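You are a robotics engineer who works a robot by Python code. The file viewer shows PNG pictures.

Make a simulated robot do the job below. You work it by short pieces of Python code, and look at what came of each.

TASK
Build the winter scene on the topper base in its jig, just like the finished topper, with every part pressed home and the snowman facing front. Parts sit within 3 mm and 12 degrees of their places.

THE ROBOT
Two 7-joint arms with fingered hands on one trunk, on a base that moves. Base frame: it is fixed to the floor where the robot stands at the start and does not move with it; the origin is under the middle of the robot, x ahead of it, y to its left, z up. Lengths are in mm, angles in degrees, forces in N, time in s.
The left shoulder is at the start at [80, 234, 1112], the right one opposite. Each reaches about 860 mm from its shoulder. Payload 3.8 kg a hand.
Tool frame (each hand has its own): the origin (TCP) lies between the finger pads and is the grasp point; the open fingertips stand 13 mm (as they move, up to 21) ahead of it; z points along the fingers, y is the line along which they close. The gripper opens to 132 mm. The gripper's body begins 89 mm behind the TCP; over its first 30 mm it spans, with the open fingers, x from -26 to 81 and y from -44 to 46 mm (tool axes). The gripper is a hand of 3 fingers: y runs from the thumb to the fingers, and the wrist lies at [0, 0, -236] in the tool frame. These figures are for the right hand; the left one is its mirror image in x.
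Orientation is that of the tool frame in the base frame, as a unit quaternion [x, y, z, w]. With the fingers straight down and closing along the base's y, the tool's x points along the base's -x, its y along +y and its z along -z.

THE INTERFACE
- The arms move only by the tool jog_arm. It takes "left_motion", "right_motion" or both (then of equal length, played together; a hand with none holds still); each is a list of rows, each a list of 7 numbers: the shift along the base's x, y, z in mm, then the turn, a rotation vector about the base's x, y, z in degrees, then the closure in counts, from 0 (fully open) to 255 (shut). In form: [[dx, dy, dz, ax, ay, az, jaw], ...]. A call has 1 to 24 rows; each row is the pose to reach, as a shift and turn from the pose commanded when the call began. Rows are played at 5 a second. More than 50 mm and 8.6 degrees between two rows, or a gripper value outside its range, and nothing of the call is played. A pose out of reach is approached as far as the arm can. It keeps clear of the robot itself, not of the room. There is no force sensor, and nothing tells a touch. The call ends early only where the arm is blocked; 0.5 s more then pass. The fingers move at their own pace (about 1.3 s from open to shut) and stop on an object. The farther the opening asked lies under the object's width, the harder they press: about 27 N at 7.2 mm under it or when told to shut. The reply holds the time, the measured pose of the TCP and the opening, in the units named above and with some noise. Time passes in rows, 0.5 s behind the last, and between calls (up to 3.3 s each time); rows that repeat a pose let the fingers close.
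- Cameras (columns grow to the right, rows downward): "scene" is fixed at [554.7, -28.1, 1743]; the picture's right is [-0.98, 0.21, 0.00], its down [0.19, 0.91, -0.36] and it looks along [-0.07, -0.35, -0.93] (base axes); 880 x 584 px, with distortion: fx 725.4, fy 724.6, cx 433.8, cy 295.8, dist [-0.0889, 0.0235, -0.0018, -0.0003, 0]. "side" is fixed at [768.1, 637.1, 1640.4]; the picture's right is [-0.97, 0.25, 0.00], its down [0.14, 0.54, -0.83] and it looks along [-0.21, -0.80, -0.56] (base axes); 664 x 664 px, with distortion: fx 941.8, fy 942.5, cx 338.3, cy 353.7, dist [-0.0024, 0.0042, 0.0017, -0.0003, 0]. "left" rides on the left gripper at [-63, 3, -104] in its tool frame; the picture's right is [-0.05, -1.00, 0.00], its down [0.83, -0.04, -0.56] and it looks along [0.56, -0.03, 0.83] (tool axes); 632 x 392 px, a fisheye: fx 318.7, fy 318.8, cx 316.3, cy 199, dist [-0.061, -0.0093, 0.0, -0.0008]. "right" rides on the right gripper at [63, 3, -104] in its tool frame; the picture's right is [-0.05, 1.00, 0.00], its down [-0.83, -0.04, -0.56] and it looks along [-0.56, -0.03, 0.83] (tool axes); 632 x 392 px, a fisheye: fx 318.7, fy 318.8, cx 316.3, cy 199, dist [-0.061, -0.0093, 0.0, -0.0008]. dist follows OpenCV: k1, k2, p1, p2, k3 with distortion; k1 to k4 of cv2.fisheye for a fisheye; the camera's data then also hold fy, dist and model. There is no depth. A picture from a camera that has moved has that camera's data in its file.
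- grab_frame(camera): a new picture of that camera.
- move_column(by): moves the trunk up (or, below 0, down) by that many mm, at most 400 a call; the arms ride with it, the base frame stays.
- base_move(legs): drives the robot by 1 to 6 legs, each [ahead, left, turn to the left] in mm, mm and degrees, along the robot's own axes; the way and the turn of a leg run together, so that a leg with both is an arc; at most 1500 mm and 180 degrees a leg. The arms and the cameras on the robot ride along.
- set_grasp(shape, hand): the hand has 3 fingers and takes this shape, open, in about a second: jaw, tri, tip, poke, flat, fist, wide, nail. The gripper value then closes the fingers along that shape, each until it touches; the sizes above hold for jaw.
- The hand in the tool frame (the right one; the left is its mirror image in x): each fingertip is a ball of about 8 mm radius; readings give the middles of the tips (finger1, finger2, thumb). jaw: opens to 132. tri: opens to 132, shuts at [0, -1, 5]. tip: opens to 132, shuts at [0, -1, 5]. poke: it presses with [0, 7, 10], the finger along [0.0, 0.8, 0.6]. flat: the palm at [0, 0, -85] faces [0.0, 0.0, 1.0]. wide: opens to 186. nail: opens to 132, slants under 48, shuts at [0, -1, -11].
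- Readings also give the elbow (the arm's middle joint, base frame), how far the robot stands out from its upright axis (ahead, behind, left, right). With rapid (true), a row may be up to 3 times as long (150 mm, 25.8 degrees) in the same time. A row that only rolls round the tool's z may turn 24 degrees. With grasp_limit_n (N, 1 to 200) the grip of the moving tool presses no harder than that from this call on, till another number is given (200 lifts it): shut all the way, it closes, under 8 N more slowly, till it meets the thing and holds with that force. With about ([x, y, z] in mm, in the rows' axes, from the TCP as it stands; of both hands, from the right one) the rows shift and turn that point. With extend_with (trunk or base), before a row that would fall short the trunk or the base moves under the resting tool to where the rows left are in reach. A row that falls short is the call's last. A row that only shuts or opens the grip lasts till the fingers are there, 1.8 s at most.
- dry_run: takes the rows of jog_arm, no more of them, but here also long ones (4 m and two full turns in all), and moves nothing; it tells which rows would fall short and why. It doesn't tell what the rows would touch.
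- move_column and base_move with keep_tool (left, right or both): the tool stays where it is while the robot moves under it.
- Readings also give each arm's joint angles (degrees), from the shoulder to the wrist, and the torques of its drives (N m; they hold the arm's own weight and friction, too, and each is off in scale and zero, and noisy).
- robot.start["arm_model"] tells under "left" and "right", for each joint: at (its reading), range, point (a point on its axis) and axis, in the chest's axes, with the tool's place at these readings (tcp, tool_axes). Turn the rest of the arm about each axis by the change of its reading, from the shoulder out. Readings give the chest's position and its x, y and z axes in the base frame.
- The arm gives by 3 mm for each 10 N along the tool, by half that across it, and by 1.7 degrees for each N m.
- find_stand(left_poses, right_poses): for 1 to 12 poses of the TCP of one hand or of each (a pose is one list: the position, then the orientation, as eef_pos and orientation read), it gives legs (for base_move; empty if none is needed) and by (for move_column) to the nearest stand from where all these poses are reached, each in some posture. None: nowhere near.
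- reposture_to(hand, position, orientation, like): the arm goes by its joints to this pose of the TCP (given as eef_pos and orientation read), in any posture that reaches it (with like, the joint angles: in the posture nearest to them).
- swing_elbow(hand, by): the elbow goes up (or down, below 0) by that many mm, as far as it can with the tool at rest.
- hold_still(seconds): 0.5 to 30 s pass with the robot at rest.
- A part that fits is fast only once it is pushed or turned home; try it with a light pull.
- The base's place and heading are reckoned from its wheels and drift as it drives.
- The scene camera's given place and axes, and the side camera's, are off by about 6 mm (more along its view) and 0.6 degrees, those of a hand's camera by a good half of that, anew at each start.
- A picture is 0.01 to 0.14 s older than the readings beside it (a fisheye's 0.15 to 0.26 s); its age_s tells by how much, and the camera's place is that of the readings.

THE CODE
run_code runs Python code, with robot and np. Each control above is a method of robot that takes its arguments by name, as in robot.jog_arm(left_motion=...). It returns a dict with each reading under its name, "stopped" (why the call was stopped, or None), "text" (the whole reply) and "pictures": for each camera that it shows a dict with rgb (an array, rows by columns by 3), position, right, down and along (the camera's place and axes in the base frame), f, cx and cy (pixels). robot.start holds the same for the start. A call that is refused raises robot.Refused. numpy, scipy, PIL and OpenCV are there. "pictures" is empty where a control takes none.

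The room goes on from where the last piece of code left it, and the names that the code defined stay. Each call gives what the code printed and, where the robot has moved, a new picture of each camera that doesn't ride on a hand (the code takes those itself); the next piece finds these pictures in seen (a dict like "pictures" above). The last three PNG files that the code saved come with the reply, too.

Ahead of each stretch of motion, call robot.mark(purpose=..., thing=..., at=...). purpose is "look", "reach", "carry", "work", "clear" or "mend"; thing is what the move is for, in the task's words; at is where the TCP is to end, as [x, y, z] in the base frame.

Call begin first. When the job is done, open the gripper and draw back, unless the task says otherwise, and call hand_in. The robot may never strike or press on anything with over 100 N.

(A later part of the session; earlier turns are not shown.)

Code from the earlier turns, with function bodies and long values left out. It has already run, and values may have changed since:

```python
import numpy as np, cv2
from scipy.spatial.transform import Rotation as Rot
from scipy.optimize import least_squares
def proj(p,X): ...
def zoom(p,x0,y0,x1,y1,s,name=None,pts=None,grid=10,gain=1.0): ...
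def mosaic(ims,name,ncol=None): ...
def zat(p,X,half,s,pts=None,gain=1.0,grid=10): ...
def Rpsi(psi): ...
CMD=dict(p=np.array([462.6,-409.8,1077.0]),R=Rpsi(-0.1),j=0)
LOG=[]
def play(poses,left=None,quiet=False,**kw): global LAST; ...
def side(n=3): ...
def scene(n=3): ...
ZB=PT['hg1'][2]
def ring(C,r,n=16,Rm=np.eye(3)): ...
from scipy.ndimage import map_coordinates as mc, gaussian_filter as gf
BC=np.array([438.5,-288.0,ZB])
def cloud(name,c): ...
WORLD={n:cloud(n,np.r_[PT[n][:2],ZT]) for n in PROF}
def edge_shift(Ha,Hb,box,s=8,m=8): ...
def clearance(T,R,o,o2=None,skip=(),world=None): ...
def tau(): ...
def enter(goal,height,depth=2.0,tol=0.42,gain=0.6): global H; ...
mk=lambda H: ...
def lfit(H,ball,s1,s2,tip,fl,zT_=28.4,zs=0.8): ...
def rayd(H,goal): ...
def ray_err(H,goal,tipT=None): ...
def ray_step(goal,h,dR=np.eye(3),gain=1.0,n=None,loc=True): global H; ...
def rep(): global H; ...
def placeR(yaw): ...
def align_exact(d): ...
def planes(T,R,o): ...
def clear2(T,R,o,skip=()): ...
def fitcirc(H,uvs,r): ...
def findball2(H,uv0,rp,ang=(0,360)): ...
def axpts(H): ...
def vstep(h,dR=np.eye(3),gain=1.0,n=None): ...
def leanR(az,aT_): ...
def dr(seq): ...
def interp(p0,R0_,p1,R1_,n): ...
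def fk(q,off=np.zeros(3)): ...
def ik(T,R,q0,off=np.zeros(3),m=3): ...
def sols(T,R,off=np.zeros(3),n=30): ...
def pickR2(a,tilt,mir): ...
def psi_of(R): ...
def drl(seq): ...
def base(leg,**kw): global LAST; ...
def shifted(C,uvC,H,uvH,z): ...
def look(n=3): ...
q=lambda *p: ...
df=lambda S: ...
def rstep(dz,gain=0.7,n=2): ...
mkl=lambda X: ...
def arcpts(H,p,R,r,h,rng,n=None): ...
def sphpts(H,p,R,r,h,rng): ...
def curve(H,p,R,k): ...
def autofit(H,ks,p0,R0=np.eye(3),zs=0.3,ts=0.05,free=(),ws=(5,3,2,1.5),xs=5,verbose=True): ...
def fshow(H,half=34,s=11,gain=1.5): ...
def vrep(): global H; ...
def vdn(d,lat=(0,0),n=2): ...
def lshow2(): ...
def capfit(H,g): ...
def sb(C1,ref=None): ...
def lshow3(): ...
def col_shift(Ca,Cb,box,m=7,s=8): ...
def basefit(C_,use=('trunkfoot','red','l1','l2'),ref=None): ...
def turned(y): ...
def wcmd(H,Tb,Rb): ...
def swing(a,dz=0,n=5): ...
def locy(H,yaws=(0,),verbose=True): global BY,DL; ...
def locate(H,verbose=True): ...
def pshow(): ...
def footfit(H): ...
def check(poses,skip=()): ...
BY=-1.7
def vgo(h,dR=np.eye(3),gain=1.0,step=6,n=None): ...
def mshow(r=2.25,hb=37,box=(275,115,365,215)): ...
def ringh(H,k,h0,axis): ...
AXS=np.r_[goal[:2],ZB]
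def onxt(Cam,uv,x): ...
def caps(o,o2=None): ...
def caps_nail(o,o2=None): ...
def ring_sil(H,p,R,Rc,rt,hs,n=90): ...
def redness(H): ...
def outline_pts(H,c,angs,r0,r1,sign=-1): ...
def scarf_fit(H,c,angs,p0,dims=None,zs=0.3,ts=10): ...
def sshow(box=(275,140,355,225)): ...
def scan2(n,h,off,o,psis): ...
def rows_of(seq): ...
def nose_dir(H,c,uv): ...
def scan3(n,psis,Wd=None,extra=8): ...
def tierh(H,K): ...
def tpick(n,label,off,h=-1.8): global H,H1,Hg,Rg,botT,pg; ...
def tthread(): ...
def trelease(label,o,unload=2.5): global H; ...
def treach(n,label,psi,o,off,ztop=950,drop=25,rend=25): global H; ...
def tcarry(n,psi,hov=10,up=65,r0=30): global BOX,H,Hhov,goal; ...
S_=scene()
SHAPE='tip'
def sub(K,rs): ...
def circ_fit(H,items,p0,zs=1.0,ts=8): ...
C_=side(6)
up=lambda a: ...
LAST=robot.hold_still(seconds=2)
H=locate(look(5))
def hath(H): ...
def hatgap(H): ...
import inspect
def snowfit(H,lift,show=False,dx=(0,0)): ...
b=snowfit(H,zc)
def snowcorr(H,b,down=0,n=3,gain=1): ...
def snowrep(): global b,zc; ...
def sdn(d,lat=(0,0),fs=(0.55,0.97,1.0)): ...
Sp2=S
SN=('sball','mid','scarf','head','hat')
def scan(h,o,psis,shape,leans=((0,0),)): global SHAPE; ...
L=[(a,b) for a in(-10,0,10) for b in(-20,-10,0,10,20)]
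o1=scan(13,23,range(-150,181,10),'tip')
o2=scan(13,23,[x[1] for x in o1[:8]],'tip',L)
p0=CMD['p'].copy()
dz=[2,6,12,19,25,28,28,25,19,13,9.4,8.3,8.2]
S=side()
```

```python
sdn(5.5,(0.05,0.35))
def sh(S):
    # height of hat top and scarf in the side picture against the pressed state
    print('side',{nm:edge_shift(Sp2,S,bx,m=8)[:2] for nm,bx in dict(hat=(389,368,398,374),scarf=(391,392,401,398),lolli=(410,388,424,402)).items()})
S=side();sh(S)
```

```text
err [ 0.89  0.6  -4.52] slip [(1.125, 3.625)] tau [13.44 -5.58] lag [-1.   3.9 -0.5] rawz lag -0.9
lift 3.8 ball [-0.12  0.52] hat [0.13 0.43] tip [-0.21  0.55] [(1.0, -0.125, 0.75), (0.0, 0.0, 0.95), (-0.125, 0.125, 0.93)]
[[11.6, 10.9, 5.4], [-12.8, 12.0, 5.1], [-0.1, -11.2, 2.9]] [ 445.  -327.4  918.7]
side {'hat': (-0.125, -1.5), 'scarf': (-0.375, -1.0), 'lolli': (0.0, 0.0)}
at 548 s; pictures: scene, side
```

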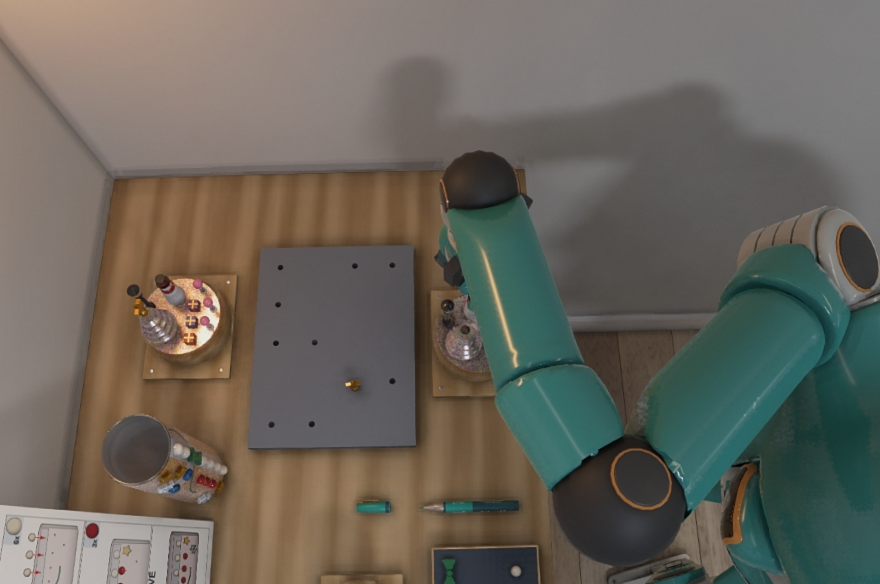

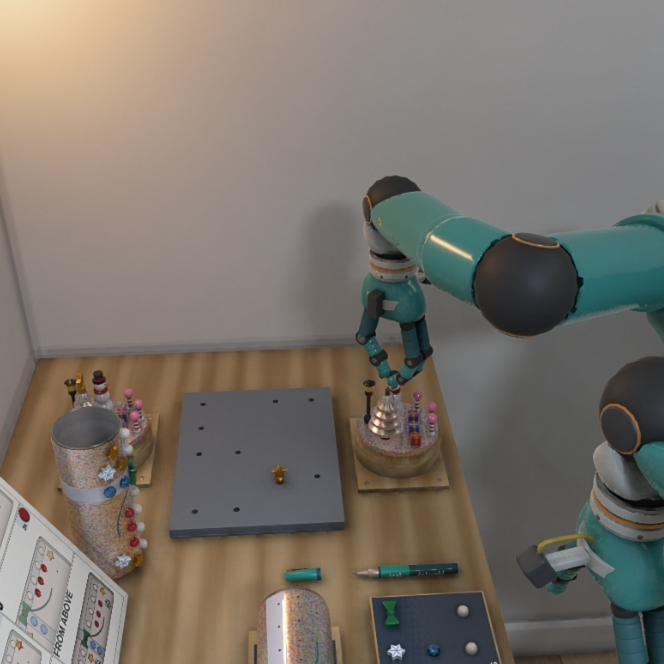

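```python
sdn(2.4,(-0.4,-0.35));S=side();sh(S)
```

```text
err [ 0.63 -0.59 -6.06] slip [(1.125, 3.75)] tau [13.09 -5.28] lag [-0.8  3.1  0.4] rawz lag 0.6
lift 2.26 ball [-0.16 -0.25] hat [-0.1  -0.82] tip [-0.18 -0.04] [(1.0, 0.125, 0.75), (0.125, 0.125, 0.92), (-0.25, 0.125, 0.93)]
[[11.6, 10.9, 5.4], [-12.8, 12.0, 5.1], [-0.1, -11.2, 2.9]] [ 444.6 -327.8  916.3]
side {'hat': (-0.125, -1.0), 'scarf': (-0.125, -0.875), 'lolli': (0.0, 0.0)}
at 549 s; pictures: scene, side
```

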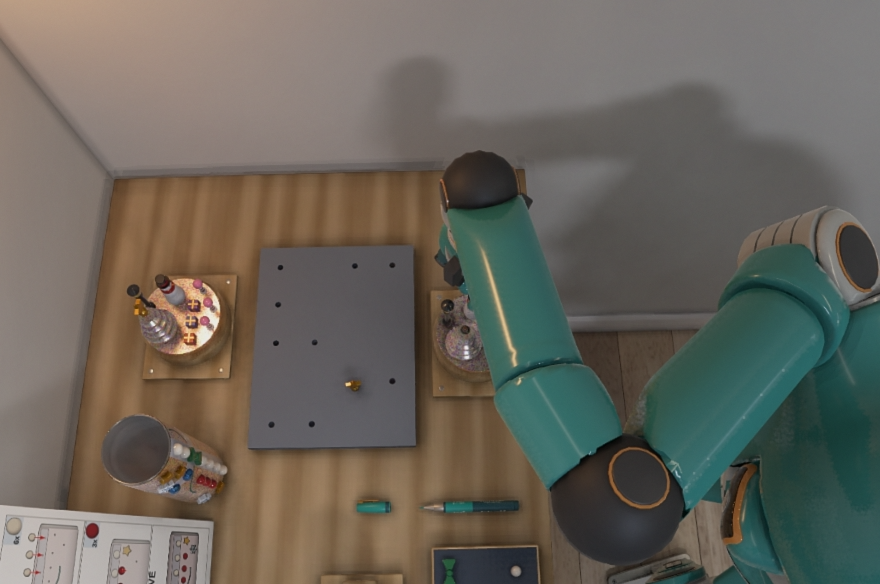

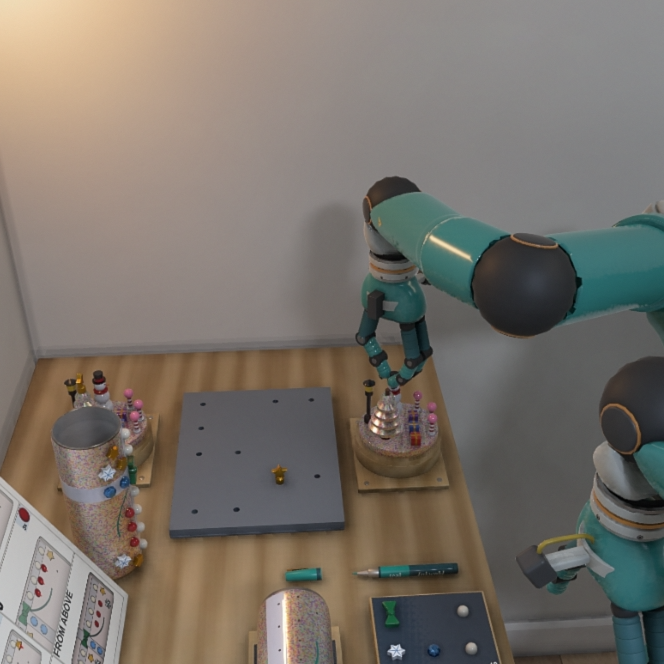

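```python
sdn(2.3,(-0.1,0.3));S=side();sh(S)
```

```text
err [ 0.79  0.89 -7.71] slip [(1.125, 4.125)] tau [12.56 -4.8 ] lag [-0.6  4.2  1. ] rawz lag 2.6
lift 0.61 ball [-0.05  0.44] hat [0.31 0.88] tip [-0.18  0.27] [(0.0, 0.0, 0.75), (-0.125, 0.125, 0.94), (-0.125, 0.875, 0.91)]
[[11.6, 10.9, 5.4], [-12.5, 10.6, 5.2], [-0.1, -11.2, 2.9]] [ 444.5 -327.5  914. ]
side {'hat': (-0.125, 0.25), 'scarf': (0.125, 0.125), 'lolli': (0.0, 0.0)}
at 550 s; pictures: scene, side
```

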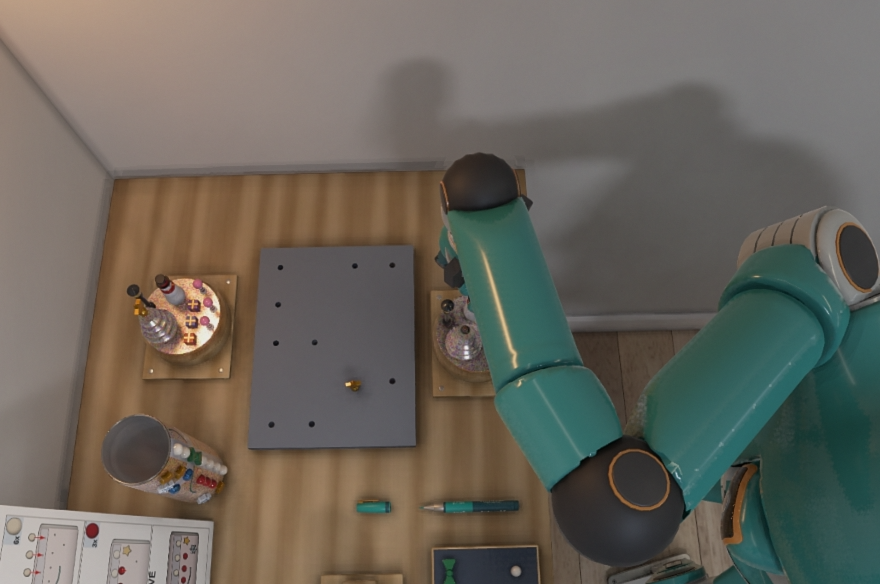

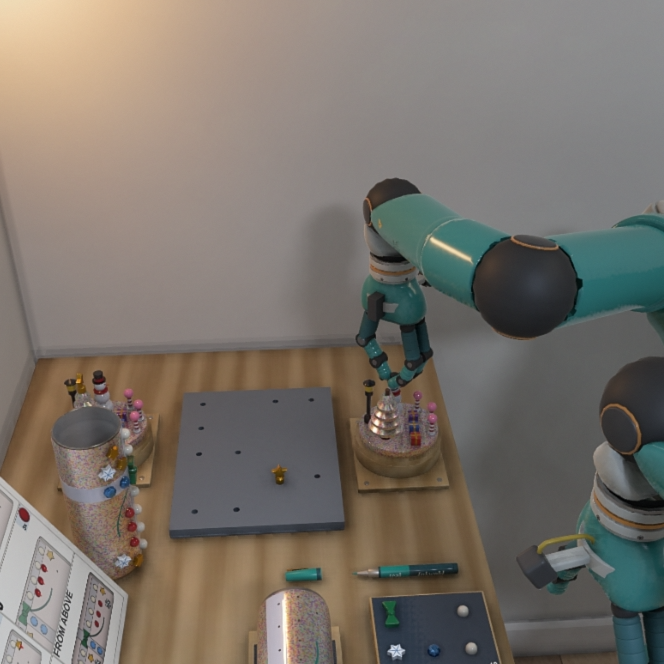

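```python
Hp3=H;Sp3=S
robot.mark(purpose="work",thing="snowman (light pull)",at=(CMD['p']+[0,0,4.8]).round(1).tolist())
sdn(-4.8,(0,-0.1),fs=(0.45,0.85,0.99,1.0));S=side();sh(S)
mosaic([zoom(Hp3,275,95,365,210,5,gain=1.4),zoom(H,275,95,365,210,5,gain=1.4),zat(Sp3,AXS+[0,0,32],42,6,gain=1.3),zat(S,AXS+[0,0,32],42,6,gain=1.3)],'m.png',ncol=4)
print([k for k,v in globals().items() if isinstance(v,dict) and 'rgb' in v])
```

```text
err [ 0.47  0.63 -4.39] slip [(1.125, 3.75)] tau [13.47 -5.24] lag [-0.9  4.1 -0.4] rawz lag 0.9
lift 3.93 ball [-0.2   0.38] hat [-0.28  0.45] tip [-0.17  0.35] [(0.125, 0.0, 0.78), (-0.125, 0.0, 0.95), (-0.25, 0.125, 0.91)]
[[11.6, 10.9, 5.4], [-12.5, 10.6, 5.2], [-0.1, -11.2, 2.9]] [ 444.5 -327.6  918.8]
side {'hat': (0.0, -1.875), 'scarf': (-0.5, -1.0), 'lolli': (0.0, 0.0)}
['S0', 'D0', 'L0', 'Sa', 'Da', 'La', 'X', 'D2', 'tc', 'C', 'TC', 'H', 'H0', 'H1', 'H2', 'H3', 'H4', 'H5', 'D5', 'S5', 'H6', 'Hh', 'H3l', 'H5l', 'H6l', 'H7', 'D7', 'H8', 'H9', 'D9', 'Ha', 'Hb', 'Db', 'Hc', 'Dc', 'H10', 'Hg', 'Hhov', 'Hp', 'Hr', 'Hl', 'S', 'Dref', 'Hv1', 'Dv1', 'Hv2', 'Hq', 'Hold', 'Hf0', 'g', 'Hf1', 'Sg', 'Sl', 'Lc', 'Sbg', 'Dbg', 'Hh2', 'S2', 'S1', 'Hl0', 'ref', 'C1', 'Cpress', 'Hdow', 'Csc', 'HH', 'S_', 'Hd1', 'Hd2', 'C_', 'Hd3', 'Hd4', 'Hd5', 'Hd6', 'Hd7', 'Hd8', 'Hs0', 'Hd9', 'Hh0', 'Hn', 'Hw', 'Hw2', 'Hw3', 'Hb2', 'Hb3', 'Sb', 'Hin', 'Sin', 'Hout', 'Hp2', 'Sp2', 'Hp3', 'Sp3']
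at 551 s; pictures: scene, side, m.png
```

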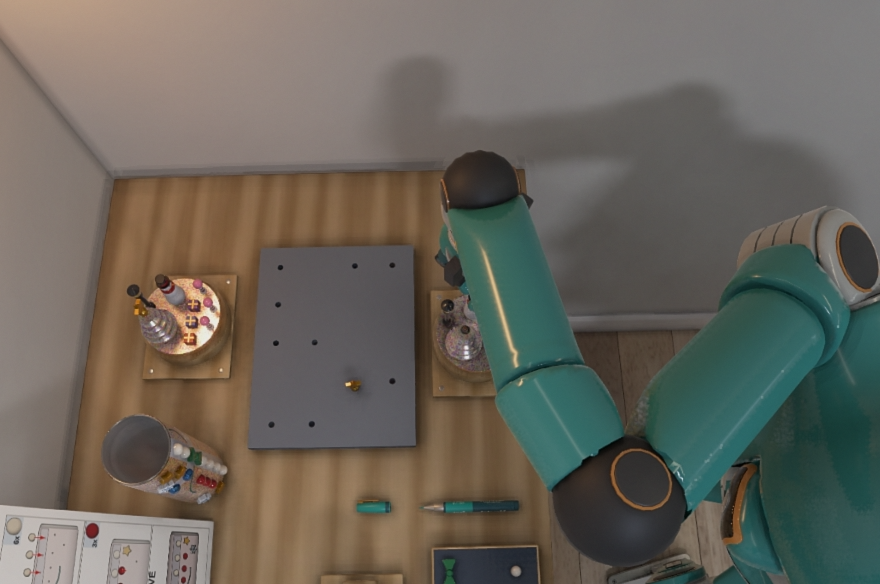

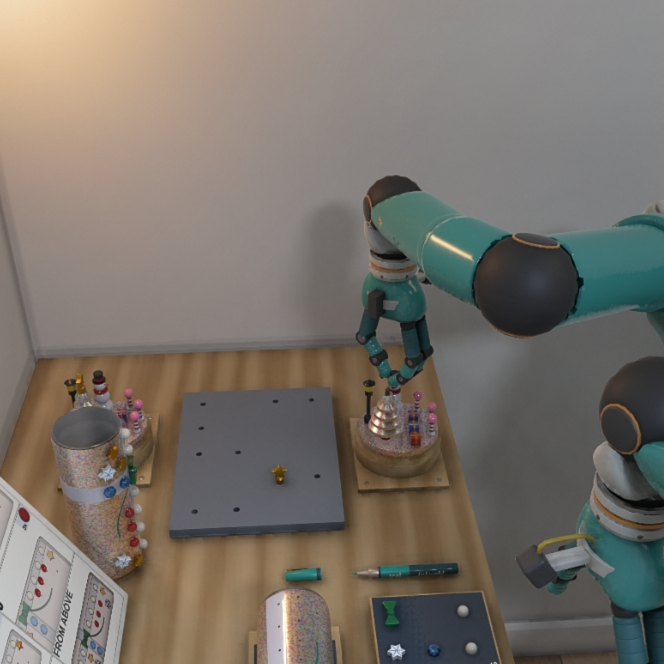

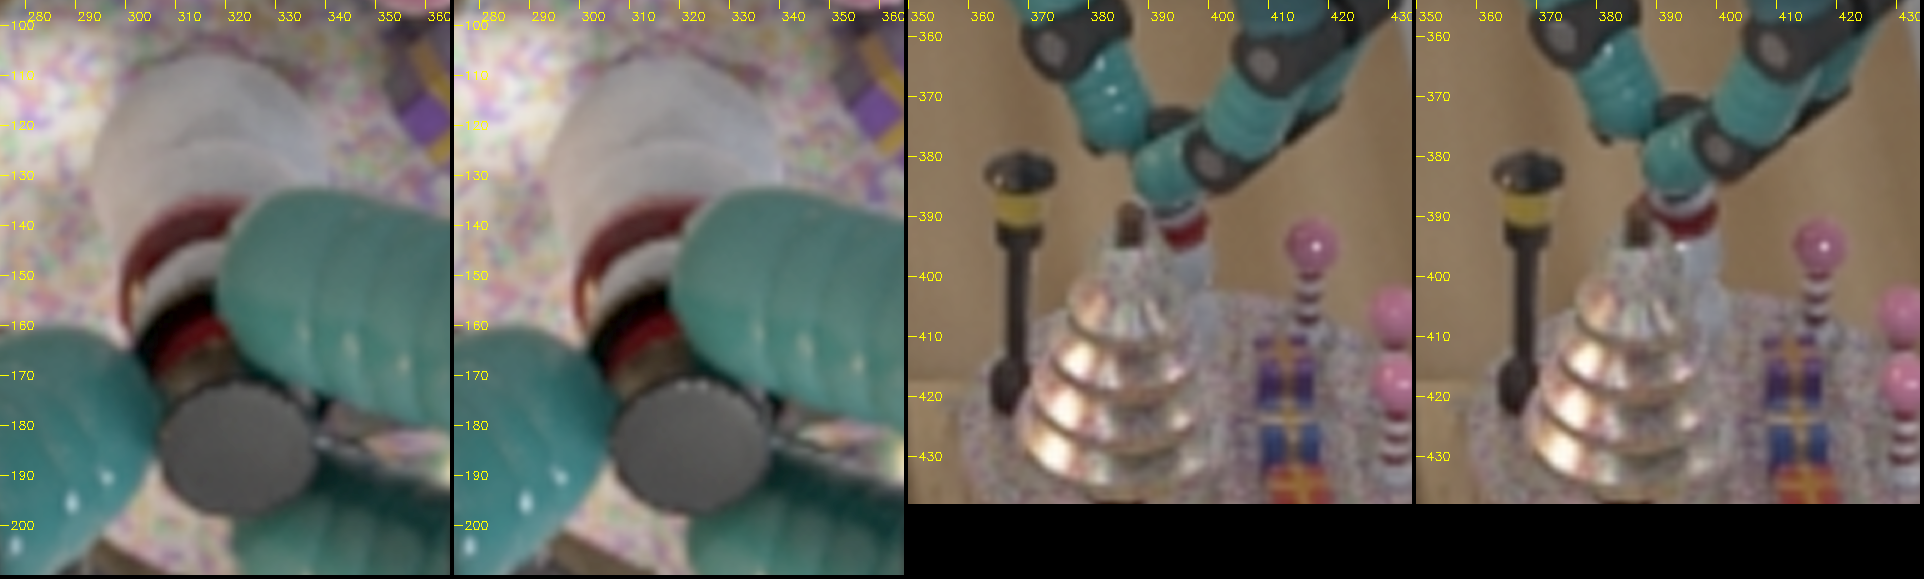

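```python
names=[k for k,v in globals().items() if isinstance(v,dict) and 'rgb' in v and 'T' in v]
for k in names:
    v=globals()[k];print(k,np.round(v['T'],0),round(psi_of(v['R'])),v.get('st',{}).get('time_s') if isinstance(v.get('st',{}),dict) else '')
```

```text
X [ 444. -324.  915.] 39 533.9
H [ 444. -324.  918.] 39 550.5
H0 [ 696. -369.  814.] -171 394.5
H1 [ 578. -351.  830.] 38 522.2
H2 [ 579. -351.  832.] 38 523.2
H3 [ 579. -353.  831.] 38 524.5
H4 [ 423. -298.  875.] 50 20.0
H5 [ 422. -298.  864.] 50 21.7
H6 [ 424. -299.  866.] 44 23.2
Hh [ 566. -259.  846.] 45 272.1
H3l [ 424. -297.  886.] 53 18.9
H5l [ 423. -297.  863.] 49 21.7
H6l [ 424. -300.  866.] 43 23.2
H7 [ 423. -299.  862.] 44 25.5
H8 [ 423. -298.  863.] 44 26.8
H9 [ 423. -298.  865.] 42 28.4
Ha [ 408. -268.  877.] 43 281.8
Hb [ 444. -324.  916.] 39 537.3
Hc [ 406. -267.  883.] 41 227.3
H10 [ 422. -299.  884.] 54 35.9
Hg [ 579. -353.  835.] 38 527.2
Hhov [ 445. -324.  932.] 39 530.1
Hp [ 445. -324.  913.] 39 535.6
Hr [ 478. -318.  932.] -45 326.3
Hl [ 622. -301.  832.] 95 372.6
Hv1 [ 411. -323.  896.] 29 131.8
Hv2 [ 541. -427.  851.] 88 134.8
Hq [ 445. -320.  883.] 33 385.4
Hold [ 411. -320.  902.] 29 153.6
Hf0 [ 521. -530.  839.] 94 197.6
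Hf1 [ 522. -528.  820.] 94 198.8
Hh2 [ 457. -162.  818.] 168 255.6
Hl0 [ 647. -228.  854.] 52 296.3
Hdow [ 483. -318.  942.] -31 341.9
HH [ 579. -353.  835.] 38 527.2
Hd1 [ 462. -279.  894.] -61 424.2
Hd2 [ 461. -279.  867.] -61 425.3
Hd3 [ 462. -279.  879.] -61 430.3
Hd4 [ 466. -278.  880.] -69 444.1
Hd5 [ 464. -278.  891.] -70 460.5
Hd6 [ 464. -278.  901.] -70 463.5
Hd7 [ 463. -276.  898.] -76 476.2
Hd8 [ 463. -276.  911.] -77 479.5
Hs0 [ 646. -264.  837.] -33 482.4
Hd9 [ 462. -278.  918.] -55 494.8
Hh0 [ 646. -362.  853.] 40 501.0
Hn [ 448. -321.  939.] 41 507.9
Hw [ 584. -376.  836.] 40 510.8
Hw2 [ 584. -375.  830.] 40 511.8
Hw3 [ 590. -382.  830.] 40 513.0
Hb2 [ 443. -325.  921.] 39 532.4
Hb3 [ 443. -325.  918.] 39 533.1
Hin [ 444. -324.  919.] 39 538.1
Hout [ 444. -325.  925.] 39 538.9
Hp2 [ 444. -324.  914.] 39 542.7
Hp3 [ 444. -323.  915.] 39 549.6
at 551 s; pictures: none, as the robot has not moved
```

```python
for i,(c,r) in enumerate(LOG):
    p=c['p']
    if i<210 and np.hypot(*(p[:2]-BC[:2]))<60 and p[2]<915:
        t=r['right_joint torques'];e=np.array(r['right_eef_pos'])
        print(i,p.round(1).tolist(),round(psi_of(c['R'])),'j',round(float(c['j'])),'lag',round(e[2]-p[2],1),t[0],t[2],'o',r['right_opening'])
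```

```text
7 [424.4, -296.9, 886.2] 53 j 255 lag 0.2 12.68 -4.99 o 5.1
8 [423.4, -297.5, 875.4] 49 j 255 lag -0.1 13.38 -5.72 o 5.1
9 [423.6, -297.6, 863.8] 49 j 255 lag 0.2 13.04 -4.82 o 3.2
10 [424.1, -298.8, 866.4] 44 j 255 lag -0.3 14.01 -5.43 o 3.1
11 [422.8, -298.3, 866.7] 44 j 255 lag 0.2 13.31 -4.95 o 3.1
12 [422.8, -298.4, 863.7] 44 j 255 lag -0.3 13.51 -5.04 o 3.1
13 [422.8, -298.4, 860.7] 44 j 255 lag 3.1 12.0 -2.55 o 3.0
14 [422.8, -298.4, 863.2] 44 j 229 lag 0.8 13.14 -5.24 o 13.9
15 [422.5, -298.6, 865.4] 42 j 214 lag -0.7 13.01 -5.06 o 22.2
16 [422.5, -298.6, 865.4] 42 j 241 lag -0.8 13.08 -5.09 o 8.0
17 [421.9, -297.7, 859.9] 53 j 241 lag 2.7 11.53 -3.14 o 7.2
18 [421.9, -297.7, 865.4] 53 j 241 lag -0.2 12.93 -5.55 o 8.4
19 [421.9, -297.7, 867.9] 53 j 241 lag -0.4 13.19 -5.48 o 7.7
20 [421.9, -297.7, 885.9] 53 j 209 lag 2.0 12.66 -4.9 o 23.4
24 [428.8, -274.9, 883.7] 51 j 255 lag 1.8 12.7 -5.46 o 2.9
25 [429.1, -276.4, 872.5] 49 j 255 lag 0.2 13.05 -5.49 o 2.9
26 [428.5, -275.8, 868.5] 49 j 255 lag 0.3 12.45 -5.48 o 2.8
27 [428.9, -275.3, 860.0] 49 j 255 lag 3.8 9.82 -3.01 o 2.9
28 [428.9, -275.3, 866.5] 49 j 255 lag -1.5 14.08 -5.9 o 2.7
29 [428.9, -275.3, 878.0] 49 j 214 lag 0.7 12.98 -5.67 o 21.7
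33 [433.2, -252.4, 883.7] 50 j 255 lag 0.3 11.95 -5.36 o 4.9
34 [433.6, -252.0, 873.5] 49 j 255 lag 0.4 12.62 -5.08 o 4.9
35 [432.5, -251.6, 869.5] 49 j 255 lag 1.0 12.29 -5.11 o 4.9
36 [432.2, -251.9, 859.8] 49 j 255 lag 3.7 9.33 -4.04 o 5.1
37 [432.2, -251.9, 866.1] 49 j 255 lag -0.0 13.21 -5.63 o 4.8
38 [432.2, -251.9, 877.6] 49 j 214 lag 0.1 13.05 -6.06 o 21.2
42 [467.2, -281.8, 884.6] -35 j 255 lag 1.5 12.98 -5.49 o 3.4
43 [466.8, -282.6, 874.4] -35 j 255 lag 0.4 13.2 -5.72 o 2.8
44 [465.6, -282.4, 869.9] -35 j 255 lag -0.2 13.24 -5.32 o 2.8
45 [466.1, -282.4, 866.4] -35 j 255 lag -1.2 13.71 -5.68 o 2.8
46 [466.1, -282.4, 860.6] -35 j 255 lag 3.4 11.38 -3.28 o 3.1
47 [466.1, -282.4, 866.9] -35 j 255 lag 0.5 14.18 -6.36 o 2.6
48 [466.1, -282.4, 876.2] -35 j 212 lag 0.5 13.17 -5.36 o 22.8
52 [439.2, -321.1, 901.3] -75 j 255 lag -1.1 13.03 -5.74 o 17.2
53 [441.6, -320.4, 877.0] -75 j 255 lag -0.1 13.36 -6.12 o 17.2
54 [440.8, -320.2, 872.0] -75 j 255 lag -0.2 13.04 -5.52 o 17.2
55 [441.0, -319.9, 869.0] -75 j 255 lag 0.2 13.38 -5.5 o 17.2
56 [441.0, -319.9, 861.2] -75 j 255 lag 4.6 10.95 -3.49 o 17.2
57 [441.0, -319.9, 867.5] -75 j 255 lag -0.7 13.1 -5.95 o 16.9
58 [441.0, -319.9, 879.1] -75 j 191 lag 1.5 13.18 -5.62 o 31.0
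63 [482.1, -317.9, 885.6] -30 j 255 lag -0.5 14.1 -6.37 o 3.5
64 [482.2, -317.2, 875.1] -30 j 255 lag -0.6 14.92 -6.02 o 3.5
65 [480.9, -316.6, 868.9] -30 j 255 lag -0.6 14.45 -6.43 o 3.0
66 [480.9, -316.6, 859.7] -30 j 255 lag 4.8 11.27 -3.62 o 3.2
67 [480.9, -316.6, 866.0] -30 j 255 lag 1.2 14.99 -6.34 o 2.7
68 [480.9, -316.6, 876.0] -30 j 216 lag -0.8 14.0 -6.0 o 21.9
72 [412.5, -320.2, 899.6] 30 j 255 lag 0.3 12.61 -5.23 o 3.1
73 [411.2, -323.0, 891.1] 30 j 255 lag -0.2 13.25 -5.16 o 3.1
74 [410.6, -321.9, 888.6] 30 j 255 lag 0.4 13.2 -5.27 o 3.1
75 [411.0, -322.6, 882.8] 30 j 255 lag 1.7 11.59 -4.38 o 3.0
76 [411.0, -322.6, 873.7] 30 j 255 lag 0.1 13.39 -5.04 o 0.1
77 [411.0, -322.6, 880.0] 30 j 255 lag 0.6 13.41 -5.25 o 0.1
78 [411.0, -322.6, 898.0] 30 j 255 lag 0.2 13.41 -5.47 o 0.1
85 [411.8, -320.7, 900.1] 30 j 255 lag 1.4 12.83 -4.79 o 0.0
91 [411.3, -319.8, 901.1] 30 j 255 lag 1.3 12.39 -5.18 o 4.2
92 [411.9, -323.2, 888.6] 30 j 255 lag 0.5 13.21 -4.92 o 4.2
93 [411.5, -322.7, 887.4] 30 j 255 lag -0.4 13.01 -4.95 o 4.0
94 [410.9, -322.6, 887.0] 30 j 255 lag 1.7 13.89 -5.19 o 4.0
95 [410.5, -322.8, 887.0] 30 j 255 lag 1.8 13.9 -5.5 o 4.0
96 [410.5, -322.8, 883.6] 30 j 255 lag 1.6 11.94 -4.02 o 4.6
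97 [411.0, -322.9, 886.8] 30 j 255 lag -0.1 13.63 -5.57 o 4.5
98 [411.6, -323.0, 887.4] 30 j 255 lag -0.7 13.24 -5.06 o 4.5
99 [412.2, -323.0, 887.7] 30 j 255 lag -0.3 12.99 -6.03 o 4.5
100 [412.2, -323.0, 884.7] 30 j 255 lag 0.4 13.3 -5.16 o 4.5
101 [411.7, -323.0, 883.2] 30 j 255 lag 0.0 13.1 -5.36 o 4.5
102 [411.5, -323.0, 881.6] 30 j 255 lag 0.3 13.45 -5.08 o 4.5
103 [411.5, -323.0, 877.1] 30 j 255 lag 1.6 12.71 -4.63 o 4.5
104 [411.7, -322.9, 872.5] 30 j 255 lag 0.5 12.36 -4.09 o 2.8
105 [412.5, -321.1, 880.8] 30 j 226 lag 1.0 13.67 -5.44 o 16.5
106 [412.5, -321.1, 880.8] 30 j 255 lag 0.7 13.31 -5.22 o 3.7
107 [412.5, -321.1, 875.3] 30 j 255 lag 3.9 11.5 -2.47 o 2.4
108 [412.5, -321.1, 882.3] 30 j 255 lag 0.2 14.12 -5.41 o 2.6
109 [412.5, -321.1, 884.8] 30 j 255 lag -0.0 13.73 -6.1 o 2.3
110 [412.5, -321.1, 880.8] 30 j 226 lag 1.0 13.88 -5.73 o 15.7
117 [393.9, -288.6, 901.1] 105 j 255 lag -1.1 11.68 -4.22 o 4.2
118 [397.0, -290.7, 893.3] 105 j 255 lag 0.0 11.5 -4.93 o 4.2
119 [396.4, -289.1, 889.3] 105 j 255 lag 0.1 11.36 -4.96 o 4.2
120 [395.6, -288.2, 887.4] 105 j 255 lag -0.0 12.49 -4.66 o 3.6
121 [395.2, -287.0, 884.5] 105 j 255 lag 1.7 11.18 -3.93 o 3.7
122 [395.2, -287.0, 891.5] 105 j 255 lag 1.6 11.79 -4.88 o 3.3
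123 [395.9, -290.7, 891.8] 105 j 255 lag 0.7 12.39 -5.14 o 3.3
124 [395.7, -290.2, 889.4] 105 j 255 lag 2.2 11.5 -4.28 o 3.3
125 [396.2, -290.2, 888.2] 105 j 255 lag 1.2 11.46 -4.44 o 3.3
126 [396.2, -289.7, 885.8] 105 j 255 lag 0.4 11.81 -4.0 o 3.3
127 [396.2, -289.3, 883.8] 105 j 255 lag -0.2 11.64 -4.36 o 3.3
128 [396.3, -289.5, 879.1] 105 j 255 lag 0.8 12.22 -4.56 o 3.3
129 [395.8, -289.9, 874.1] 105 j 255 lag 1.5 10.38 -3.32 o 3.8
130 [395.8, -289.9, 880.4] 105 j 255 lag 0.2 12.56 -5.28 o 3.2
131 [395.8, -289.9, 892.8] 105 j 228 lag 0.3 12.16 -4.87 o 14.8
151 [406.4, -266.7, 901.1] 40 j 255 lag -0.6 12.4 -4.81 o 3.5
152 [407.3, -266.8, 895.1] 40 j 255 lag 0.4 12.14 -4.39 o 3.5
153 [406.8, -266.9, 890.7] 40 j 255 lag -0.3 12.63 -5.1 o 2.8
154 [406.8, -266.9, 898.2] 40 j 255 lag 0.8 11.97 -4.89 o 3.6
155 [404.0, -268.2, 898.2] 40 j 255 lag 0.8 11.83 -4.49 o 3.6
156 [404.3, -268.4, 895.9] 40 j 255 lag 1.3 10.75 -4.94 o 3.6
157 [405.1, -267.9, 892.7] 40 j 255 lag -0.3 11.25 -4.49 o 3.6
158 [405.4, -267.2, 890.7] 40 j 255 lag 0.1 12.55 -4.51 o 3.6
159 [405.7, -266.5, 890.1] 40 j 255 lag 0.8 12.04 -4.94 o 3.6
160 [405.9, -266.5, 887.5] 40 j 255 lag 0.5 11.48 -4.78 o 3.6
161 [405.9, -266.6, 881.7] 40 j 255 lag 1.9 11.3 -4.91 o 3.8
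162 [405.9, -266.6, 887.7] 40 j 255 lag -1.1 11.68 -4.71 o 1.2
174 [407.8, -268.9, 899.4] 50 j 255 lag 1.1 13.32 -5.27 o 0.0
194 [406.3, -269.2, 899.1] 42 j 255 lag -0.2 16.21 -6.19 o 3.0
195 [406.4, -270.5, 893.9] 42 j 255 lag -0.2 15.55 -5.91 o 3.0
196 [407.4, -270.6, 890.6] 42 j 255 lag 0.8 15.62 -5.92 o 3.0
197 [408.5, -270.9, 889.0] 42 j 255 lag 2.0 16.12 -6.21 o 3.0
198 [409.0, -270.8, 888.0] 42 j 255 lag 0.5 16.19 -6.3 o 3.0
199 [409.3, -270.4, 886.4] 42 j 255 lag 1.1 15.93 -6.07 o 3.1
200 [409.4, -270.5, 884.8] 42 j 255 lag 0.3 15.83 -5.83 o 3.1
201 [409.7, -270.3, 883.2] 42 j 255 lag 0.2 16.27 -6.16 o 3.1
202 [410.0, -269.9, 881.7] 42 j 255 lag 0.3 15.96 -6.5 o 3.1
203 [410.1, -269.8, 879.7] 42 j 255 lag -0.4 16.21 -6.13 o 3.1
204 [409.5, -269.5, 877.1] 42 j 255 lag -0.3 16.52 -5.95 o 3.4
205 [409.4, -269.4, 872.8] 42 j 255 lag 3.3 13.35 -3.38 o 2.7
206 [409.4, -269.4, 879.8] 42 j 255 lag -1.7 16.7 -6.83 o 2.1
at 551 s; pictures: none, as the robot has not moved
```

```python
Sn=side(12);Cn=scene(12)
for i in (5,6,22,23,31,32,40,41,50,51,61,62): c,r=LOG[i];print(i,c['p'].round(1),round(float(c['j'])),round(r['right_eef_pos'][2]-c['p'][2],1))
mosaic([zoom(Sn,58,362,150,440,10,gain=1.3),zoom(Sp2,350,362,442,440,10,gain=1.3)],'m.png')
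mosaic([zoom(Cn,120,268,225,350,10,gain=1.2)],'a.png')
```

```text
5 [ 584.2 -426.9  830.5] 209 0.0
6 [ 584.2 -426.9  830.5] 255 0.4
22 [ 677.7 -229.8  830.2] 211 -0.5
23 [ 677.7 -229.8  830.2] 255 0.3
31 [ 535.9 -416.3  830.4] 211 -0.7
32 [ 535.9 -416.3  830.4] 255 0.3
40 [ 688.3 -456.2  831.1] 209 1.4
41 [ 688.3 -456.2  831.1] 255 1.6
50 [ 723.1 -235.5  831.8] 185 0.4
51 [ 723.1 -235.5  831.8] 255 0.6
61 [ 710.  -341.9  828.4] 255 2.6
62 [ 710.  -341.9  846.4] 255 -0.2
at 551 s; pictures: m.png, a.png
```

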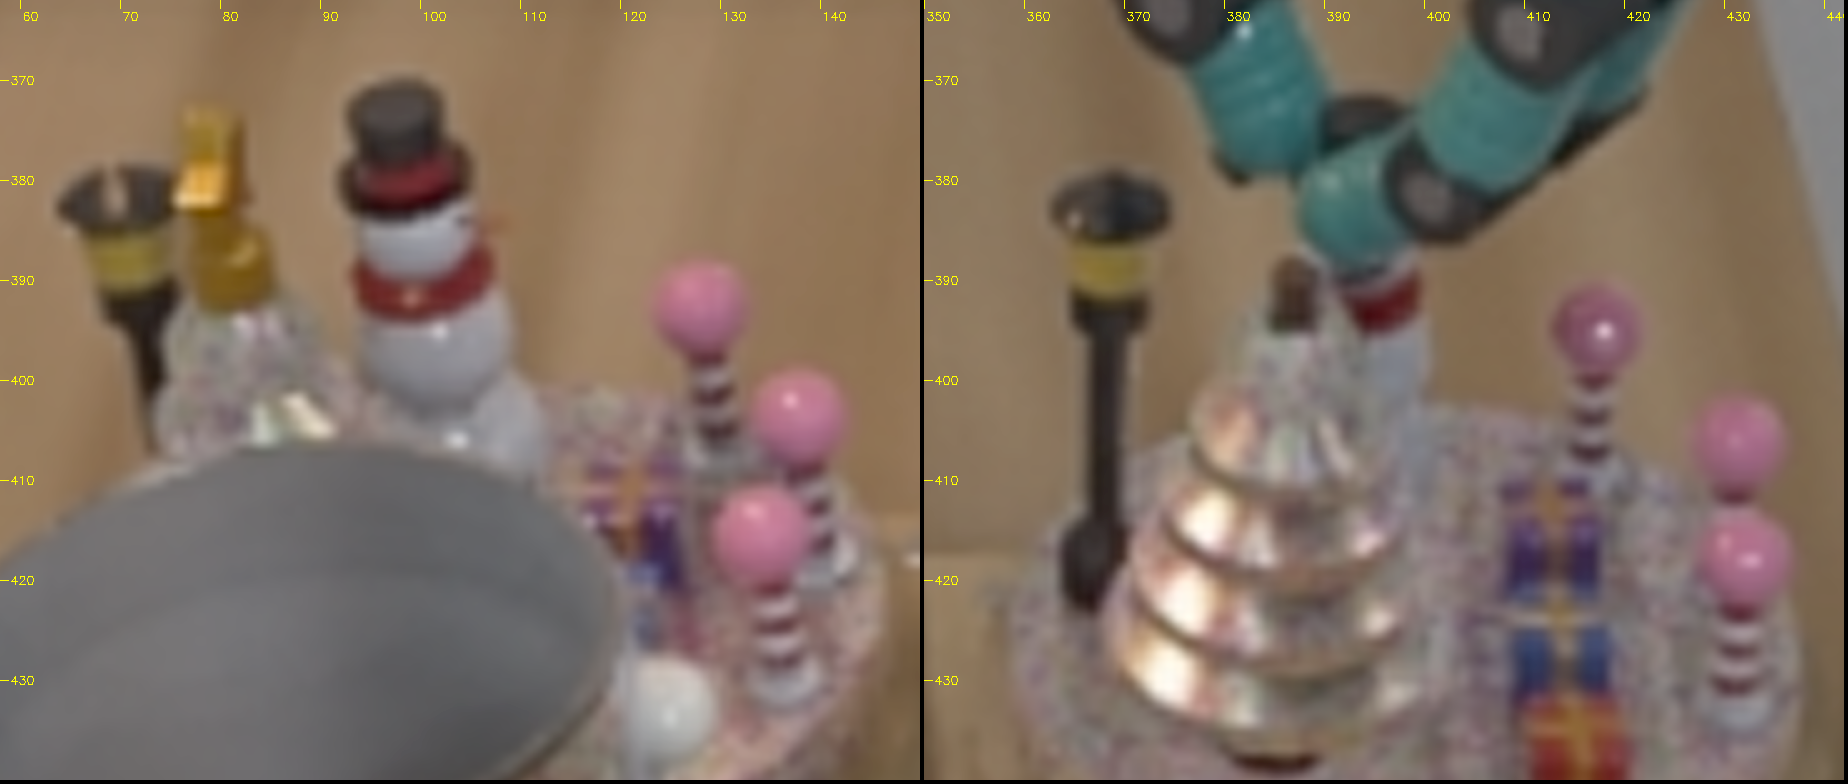

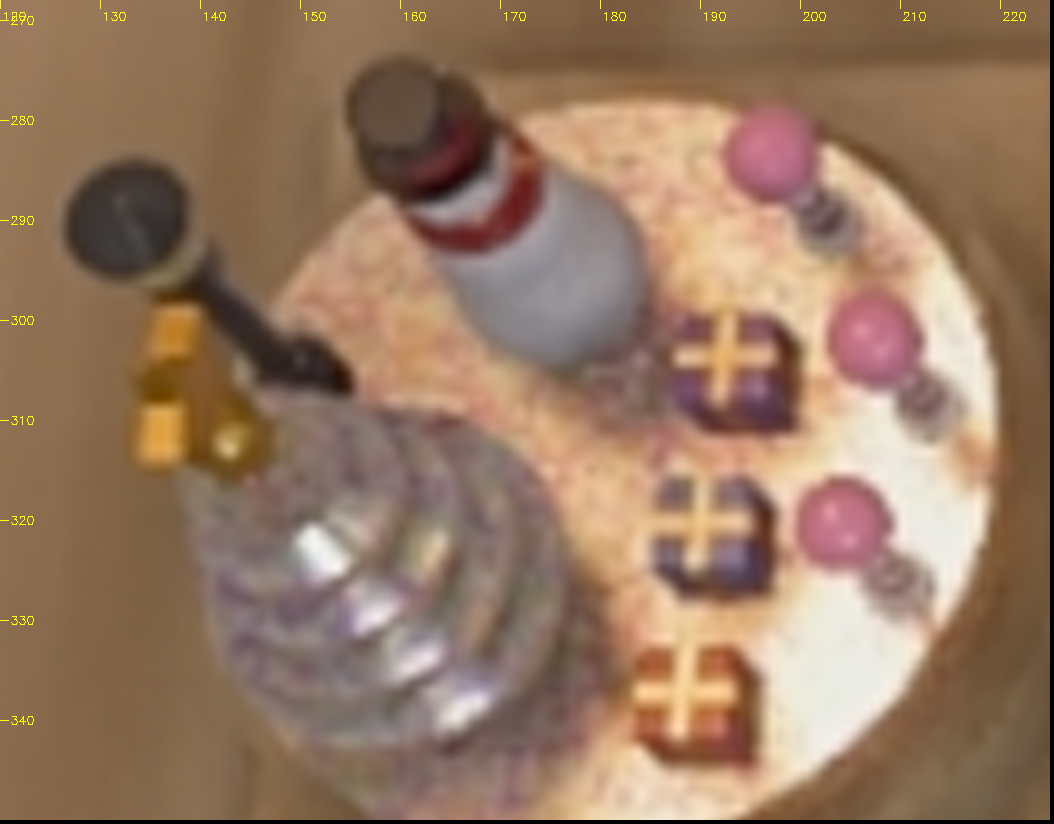

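```python
ims=[]
for k in ['Hv1','Hold','Hdow','Hq','Hd1','Hd2','Hd4','Hd9','Hn','Hc','Ha','Hr']:
    v=globals()[k]
    try:
        a=zat(v,AXS+[0,0,22],46,5,gain=1.2);cv2.putText(a,k,(200,450),0,0.8,(0,255,0),2);ims.append(a)
    except Exception as e: print(k,e)
mosaic(ims,'m.png',ncol=4)
```

```text
at 551 s; pictures: m.png
```

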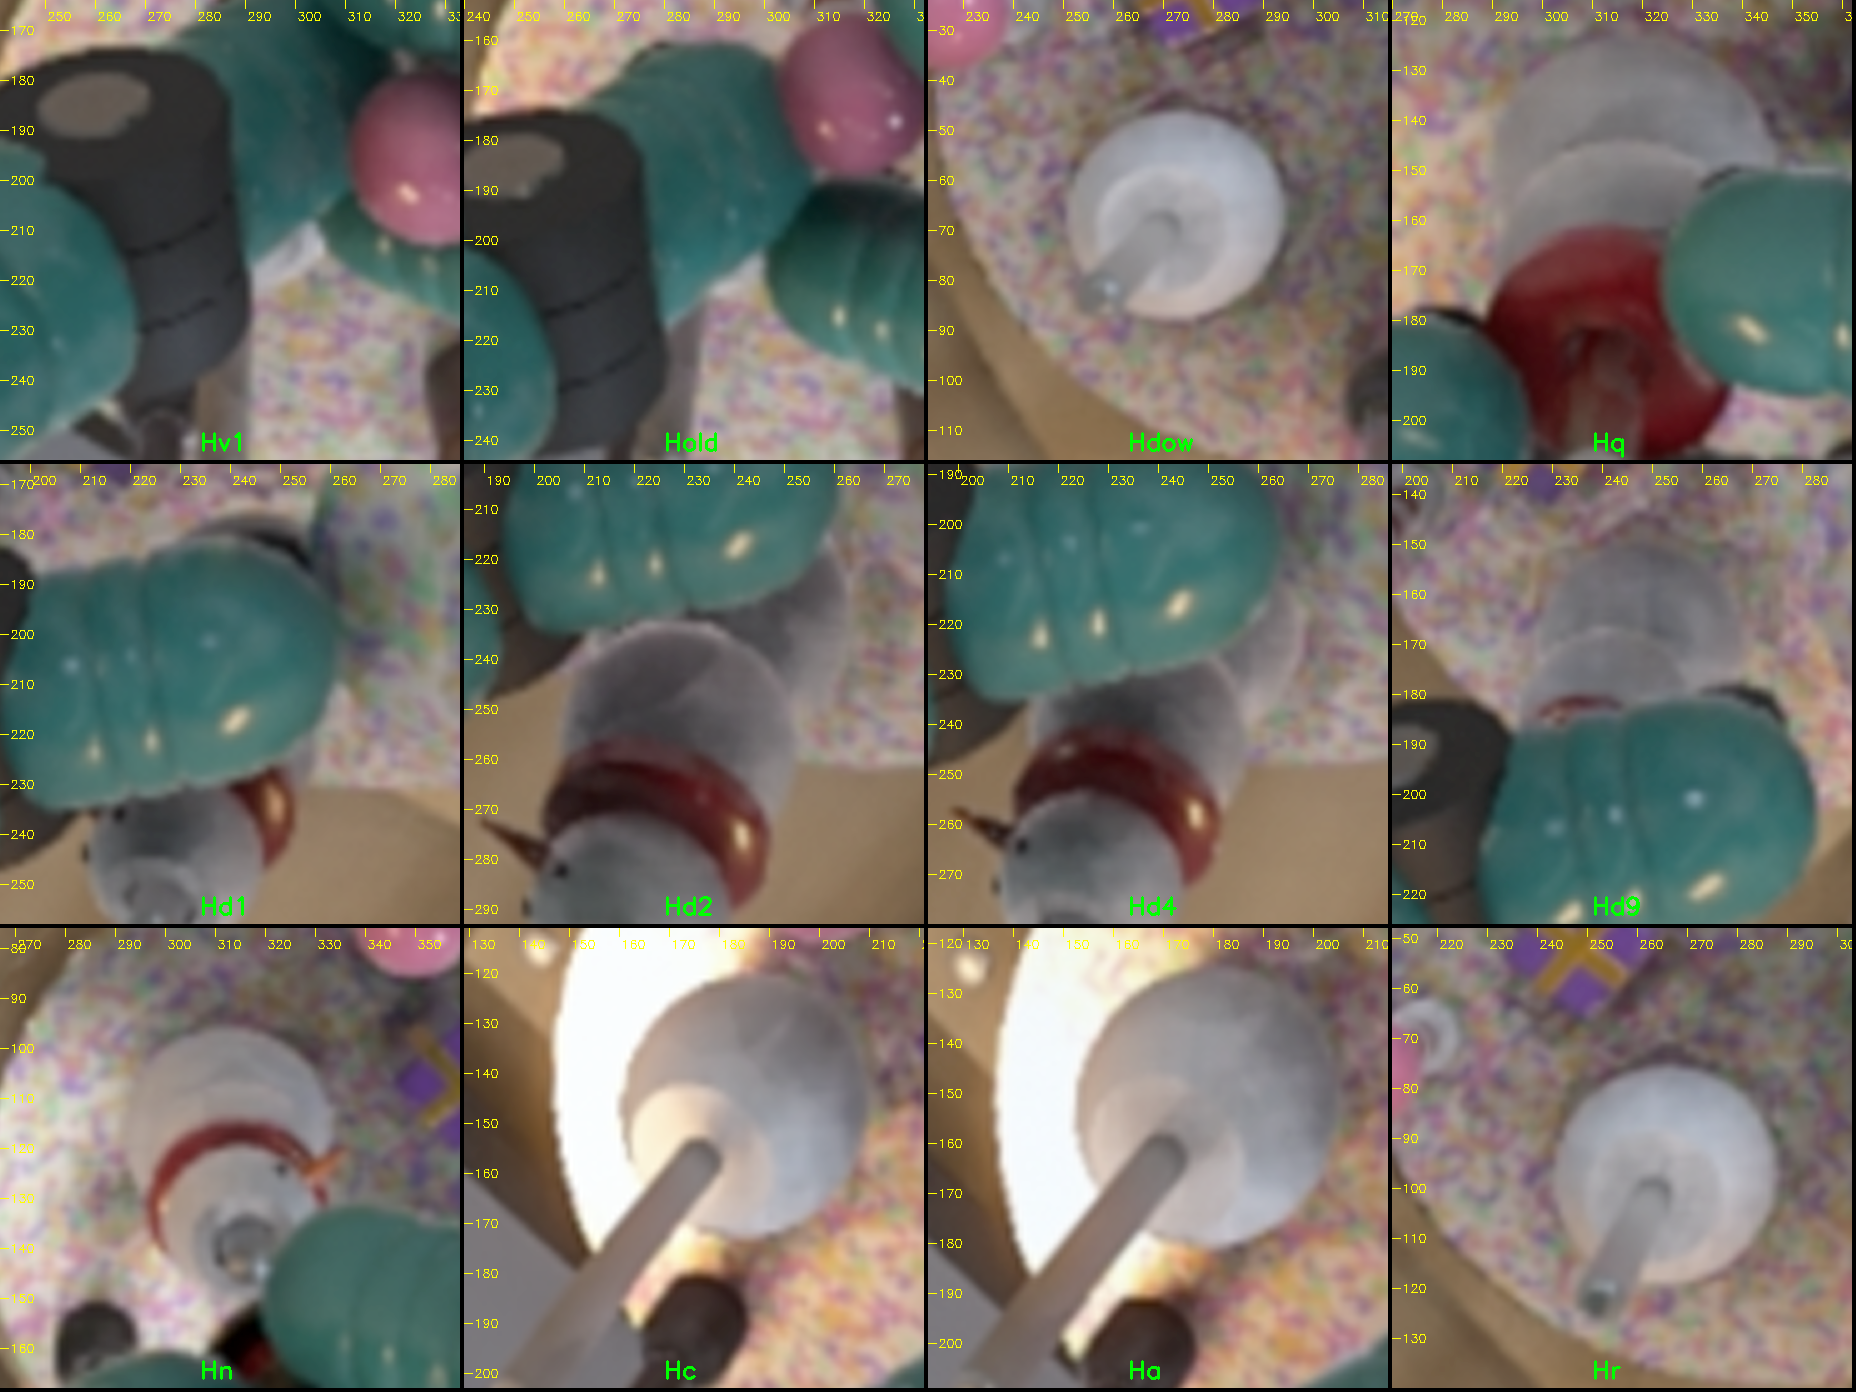

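```python
def blob(im,c,half,score,thr=0.5):
    x0,y0=int(round(c[0]))-half,int(round(c[1]))-half;a=im[y0:y0+2*half+1,x0:x0+2*half+1].astype(np.float32);s=8
    a=cv2.resize(a,None,fx=s,fy=s,interpolation=cv2.INTER_CUBIC);sc=score(a);yy,xx=np.mgrid[:a.shape[0],:a.shape[1]];X=(xx+0.5)/s-0.5+x0;Y=(yy+0.5)/s-0.5+y0
    return X,Y,sc
def disc(im,c,r,col=None):
    # best circle by radial colour gradient
    L=cv2.GaussianBlur(np.log(im.astype(np.float32)+12),(0,0),0.4);a=np.linspace(0,2*np.pi,48,endpoint=False);n=np.c_[np.cos(a),np.sin(a)];best=(-1,)
    ch=L[...,0]+L[...,2]-2*L[...,1] if col is None else L@np.array(col,np.float32)
    for rr in np.arange(r-0.4,r+0.41,0.2):
      for dx in np.arange(-1.5,1.51,0.1):
        for dy in np.arange(-1.5,1.51,0.1):
            p=np.array(c)+[dx,dy];A=p+n*(rr-0.6);B=p+n*(rr+0.6)
            v=(mc(ch,[A[:,1],A[:,0]],order=1)-mc(ch,[B[:,1],B[:,0]],order=1));v=np.sqrt(np.maximum(v,0)).mean()
            if v>best[0]:best=(v,p,rr)
    return best[1].round(2),round(best[2],1)
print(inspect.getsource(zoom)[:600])
sS=[disc(Sn['rgb'],c,4.6) for c in[(128,392.7),(137.8,403.4),(134.3,415.6)]];sM=[disc(Sn['rgb'],c,4.6) for c in[(417.2,395),(431.5,406.2),(432,417.8)]]
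cS=[disc(Cn['rgb'],c,4.7) for c in[(197.2,283.3),(207.5,301.8),(204.5,320.2)]]
print(sS,sM,cS)
for k in['C_','Csc','C1','Cpress','C','S_','Sg','S2','S1']:print(k,globals()[k]['rgb'].shape)
```

```text
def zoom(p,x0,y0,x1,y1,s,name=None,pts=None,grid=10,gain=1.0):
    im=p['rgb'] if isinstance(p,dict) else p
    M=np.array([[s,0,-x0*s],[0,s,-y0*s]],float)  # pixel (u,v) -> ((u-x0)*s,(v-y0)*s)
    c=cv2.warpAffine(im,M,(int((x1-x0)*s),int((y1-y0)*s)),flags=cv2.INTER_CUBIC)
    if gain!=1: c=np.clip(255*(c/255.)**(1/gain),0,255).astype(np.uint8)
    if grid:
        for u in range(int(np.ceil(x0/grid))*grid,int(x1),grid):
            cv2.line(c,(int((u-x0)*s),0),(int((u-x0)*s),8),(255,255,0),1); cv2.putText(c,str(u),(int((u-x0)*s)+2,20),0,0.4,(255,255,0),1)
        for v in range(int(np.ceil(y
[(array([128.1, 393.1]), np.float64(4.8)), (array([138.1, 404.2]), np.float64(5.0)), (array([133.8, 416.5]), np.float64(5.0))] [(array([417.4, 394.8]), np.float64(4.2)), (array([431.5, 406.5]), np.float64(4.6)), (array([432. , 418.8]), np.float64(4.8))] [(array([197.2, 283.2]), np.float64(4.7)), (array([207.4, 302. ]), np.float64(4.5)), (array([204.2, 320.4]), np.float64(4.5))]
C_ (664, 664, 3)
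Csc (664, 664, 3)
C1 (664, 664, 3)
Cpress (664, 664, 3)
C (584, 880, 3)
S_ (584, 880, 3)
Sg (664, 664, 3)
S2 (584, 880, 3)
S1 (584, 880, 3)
at 551 s; pictures: none, as the robot has not moved
```

```python
REL={k:(WORLD[k].mean(0)-AXS)[:2] for k in['lA','lC','lB','purple','blue','red','post','trunk']};REL['snow']=np.array([0.1,0.1])
def pose3(x,k,h):
    c,s=np.cos(np.radians(x[2])),np.sin(np.radians(x[2]));q=REL[k]+AXS[:2]-BC[:2]
    return np.r_[x[0]+c*q[0]-s*q[1],x[1]+s*q[0]+c*q[1],ZB+h]
Ls=['lA','lC','lB']
pres={'purple':(192.5,303.6),'blue':(190.6,320.2),'red':(188.5,337.3)}
def fS(x):
    return np.concatenate([proj(Cn,pose3(x,k,26.6))[0]-d[0] for k,d in zip(Ls,cS)]+[proj(Cn,pose3(x,k,12.5))[0]-np.array(v) for k,v in pres.items()])
r=least_squares(fS,[780,-340,0]);xS=r.x;print('sample (scene)',xS.round(2),r.fun.round(1))
def fside(x,obs,yaw): return np.concatenate([proj(Sn,pose3([x[0],x[1],yaw],k,26.6))[0]-d[0] for k,d in zip(Ls,obs)])
rS=least_squares(fside,xS[:2],args=(sS,xS[2]));print('sample (side)',rS.x.round(2),rS.fun.round(1))
Cm=C_ if C_['rgb'].shape[0]==584 else S_
r2=least_squares(lambda x:fside(x,sM,x[2]),[BC[0],BC[1],0]);print('mine (side)',r2.x.round(2),r2.fun.round(1))
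r3=least_squares(lambda x:fside(x,sS,x[2]),xS);print('sample (side, yaw free)',r3.x.round(2),r3.fun.round(1));print('hand cam yaw',H['yaw'],BY)
def over(Sx,x,box):
    pts=[ring(pose3(x,'snow',67),6.4,24),ring(pose3(x,'snow',37),9.3,28),ring(pose3(x,'post',64.5),8.1,24)]+[pose3(x,k,26.6)[None] for k in Ls]
    a=zoom(Sx,*box,14,gain=1.4)
    for u,v in proj(Sx,np.vstack(pts)): cv2.circle(a,(int(round((u-box[0])*14)),int(round((v-box[1])*14))),2,(0,255,0),-1)
    return a
xM=np.r_[least_squares(fside,BC[:2],args=(sM,-1.4)).x,-1.4]
mosaic([over(Sn,np.r_[rS.x,xS[2]],(60,364,126,402)),over(Sp2,xM,(357,364,423,402))],'m.png')
```

```text
sample (scene) [ 8.1770e+02 -3.8936e+02  2.3000e-01] [-0.   0.3  0.  -0.1  0.1 -0.5  0.4  0.  -0.4  0.3 -0.1 -0. ]
sample (side) [ 817.9  -387.81] [-0.2  0.3 -0.4  0.3  0.6 -0.6]
mine (side) [ 438.74 -285.95   -2.19] [ 0.2  0.4 -0.2  0.2  0.  -0.6]
sample (side, yaw free) [ 818.04 -388.56   -0.92] [ 0.2  0.2 -0.4  0.4  0.2 -0.5]
hand cam yaw -1.2652696364402012 -1.7
at 551 s; pictures: m.png
```

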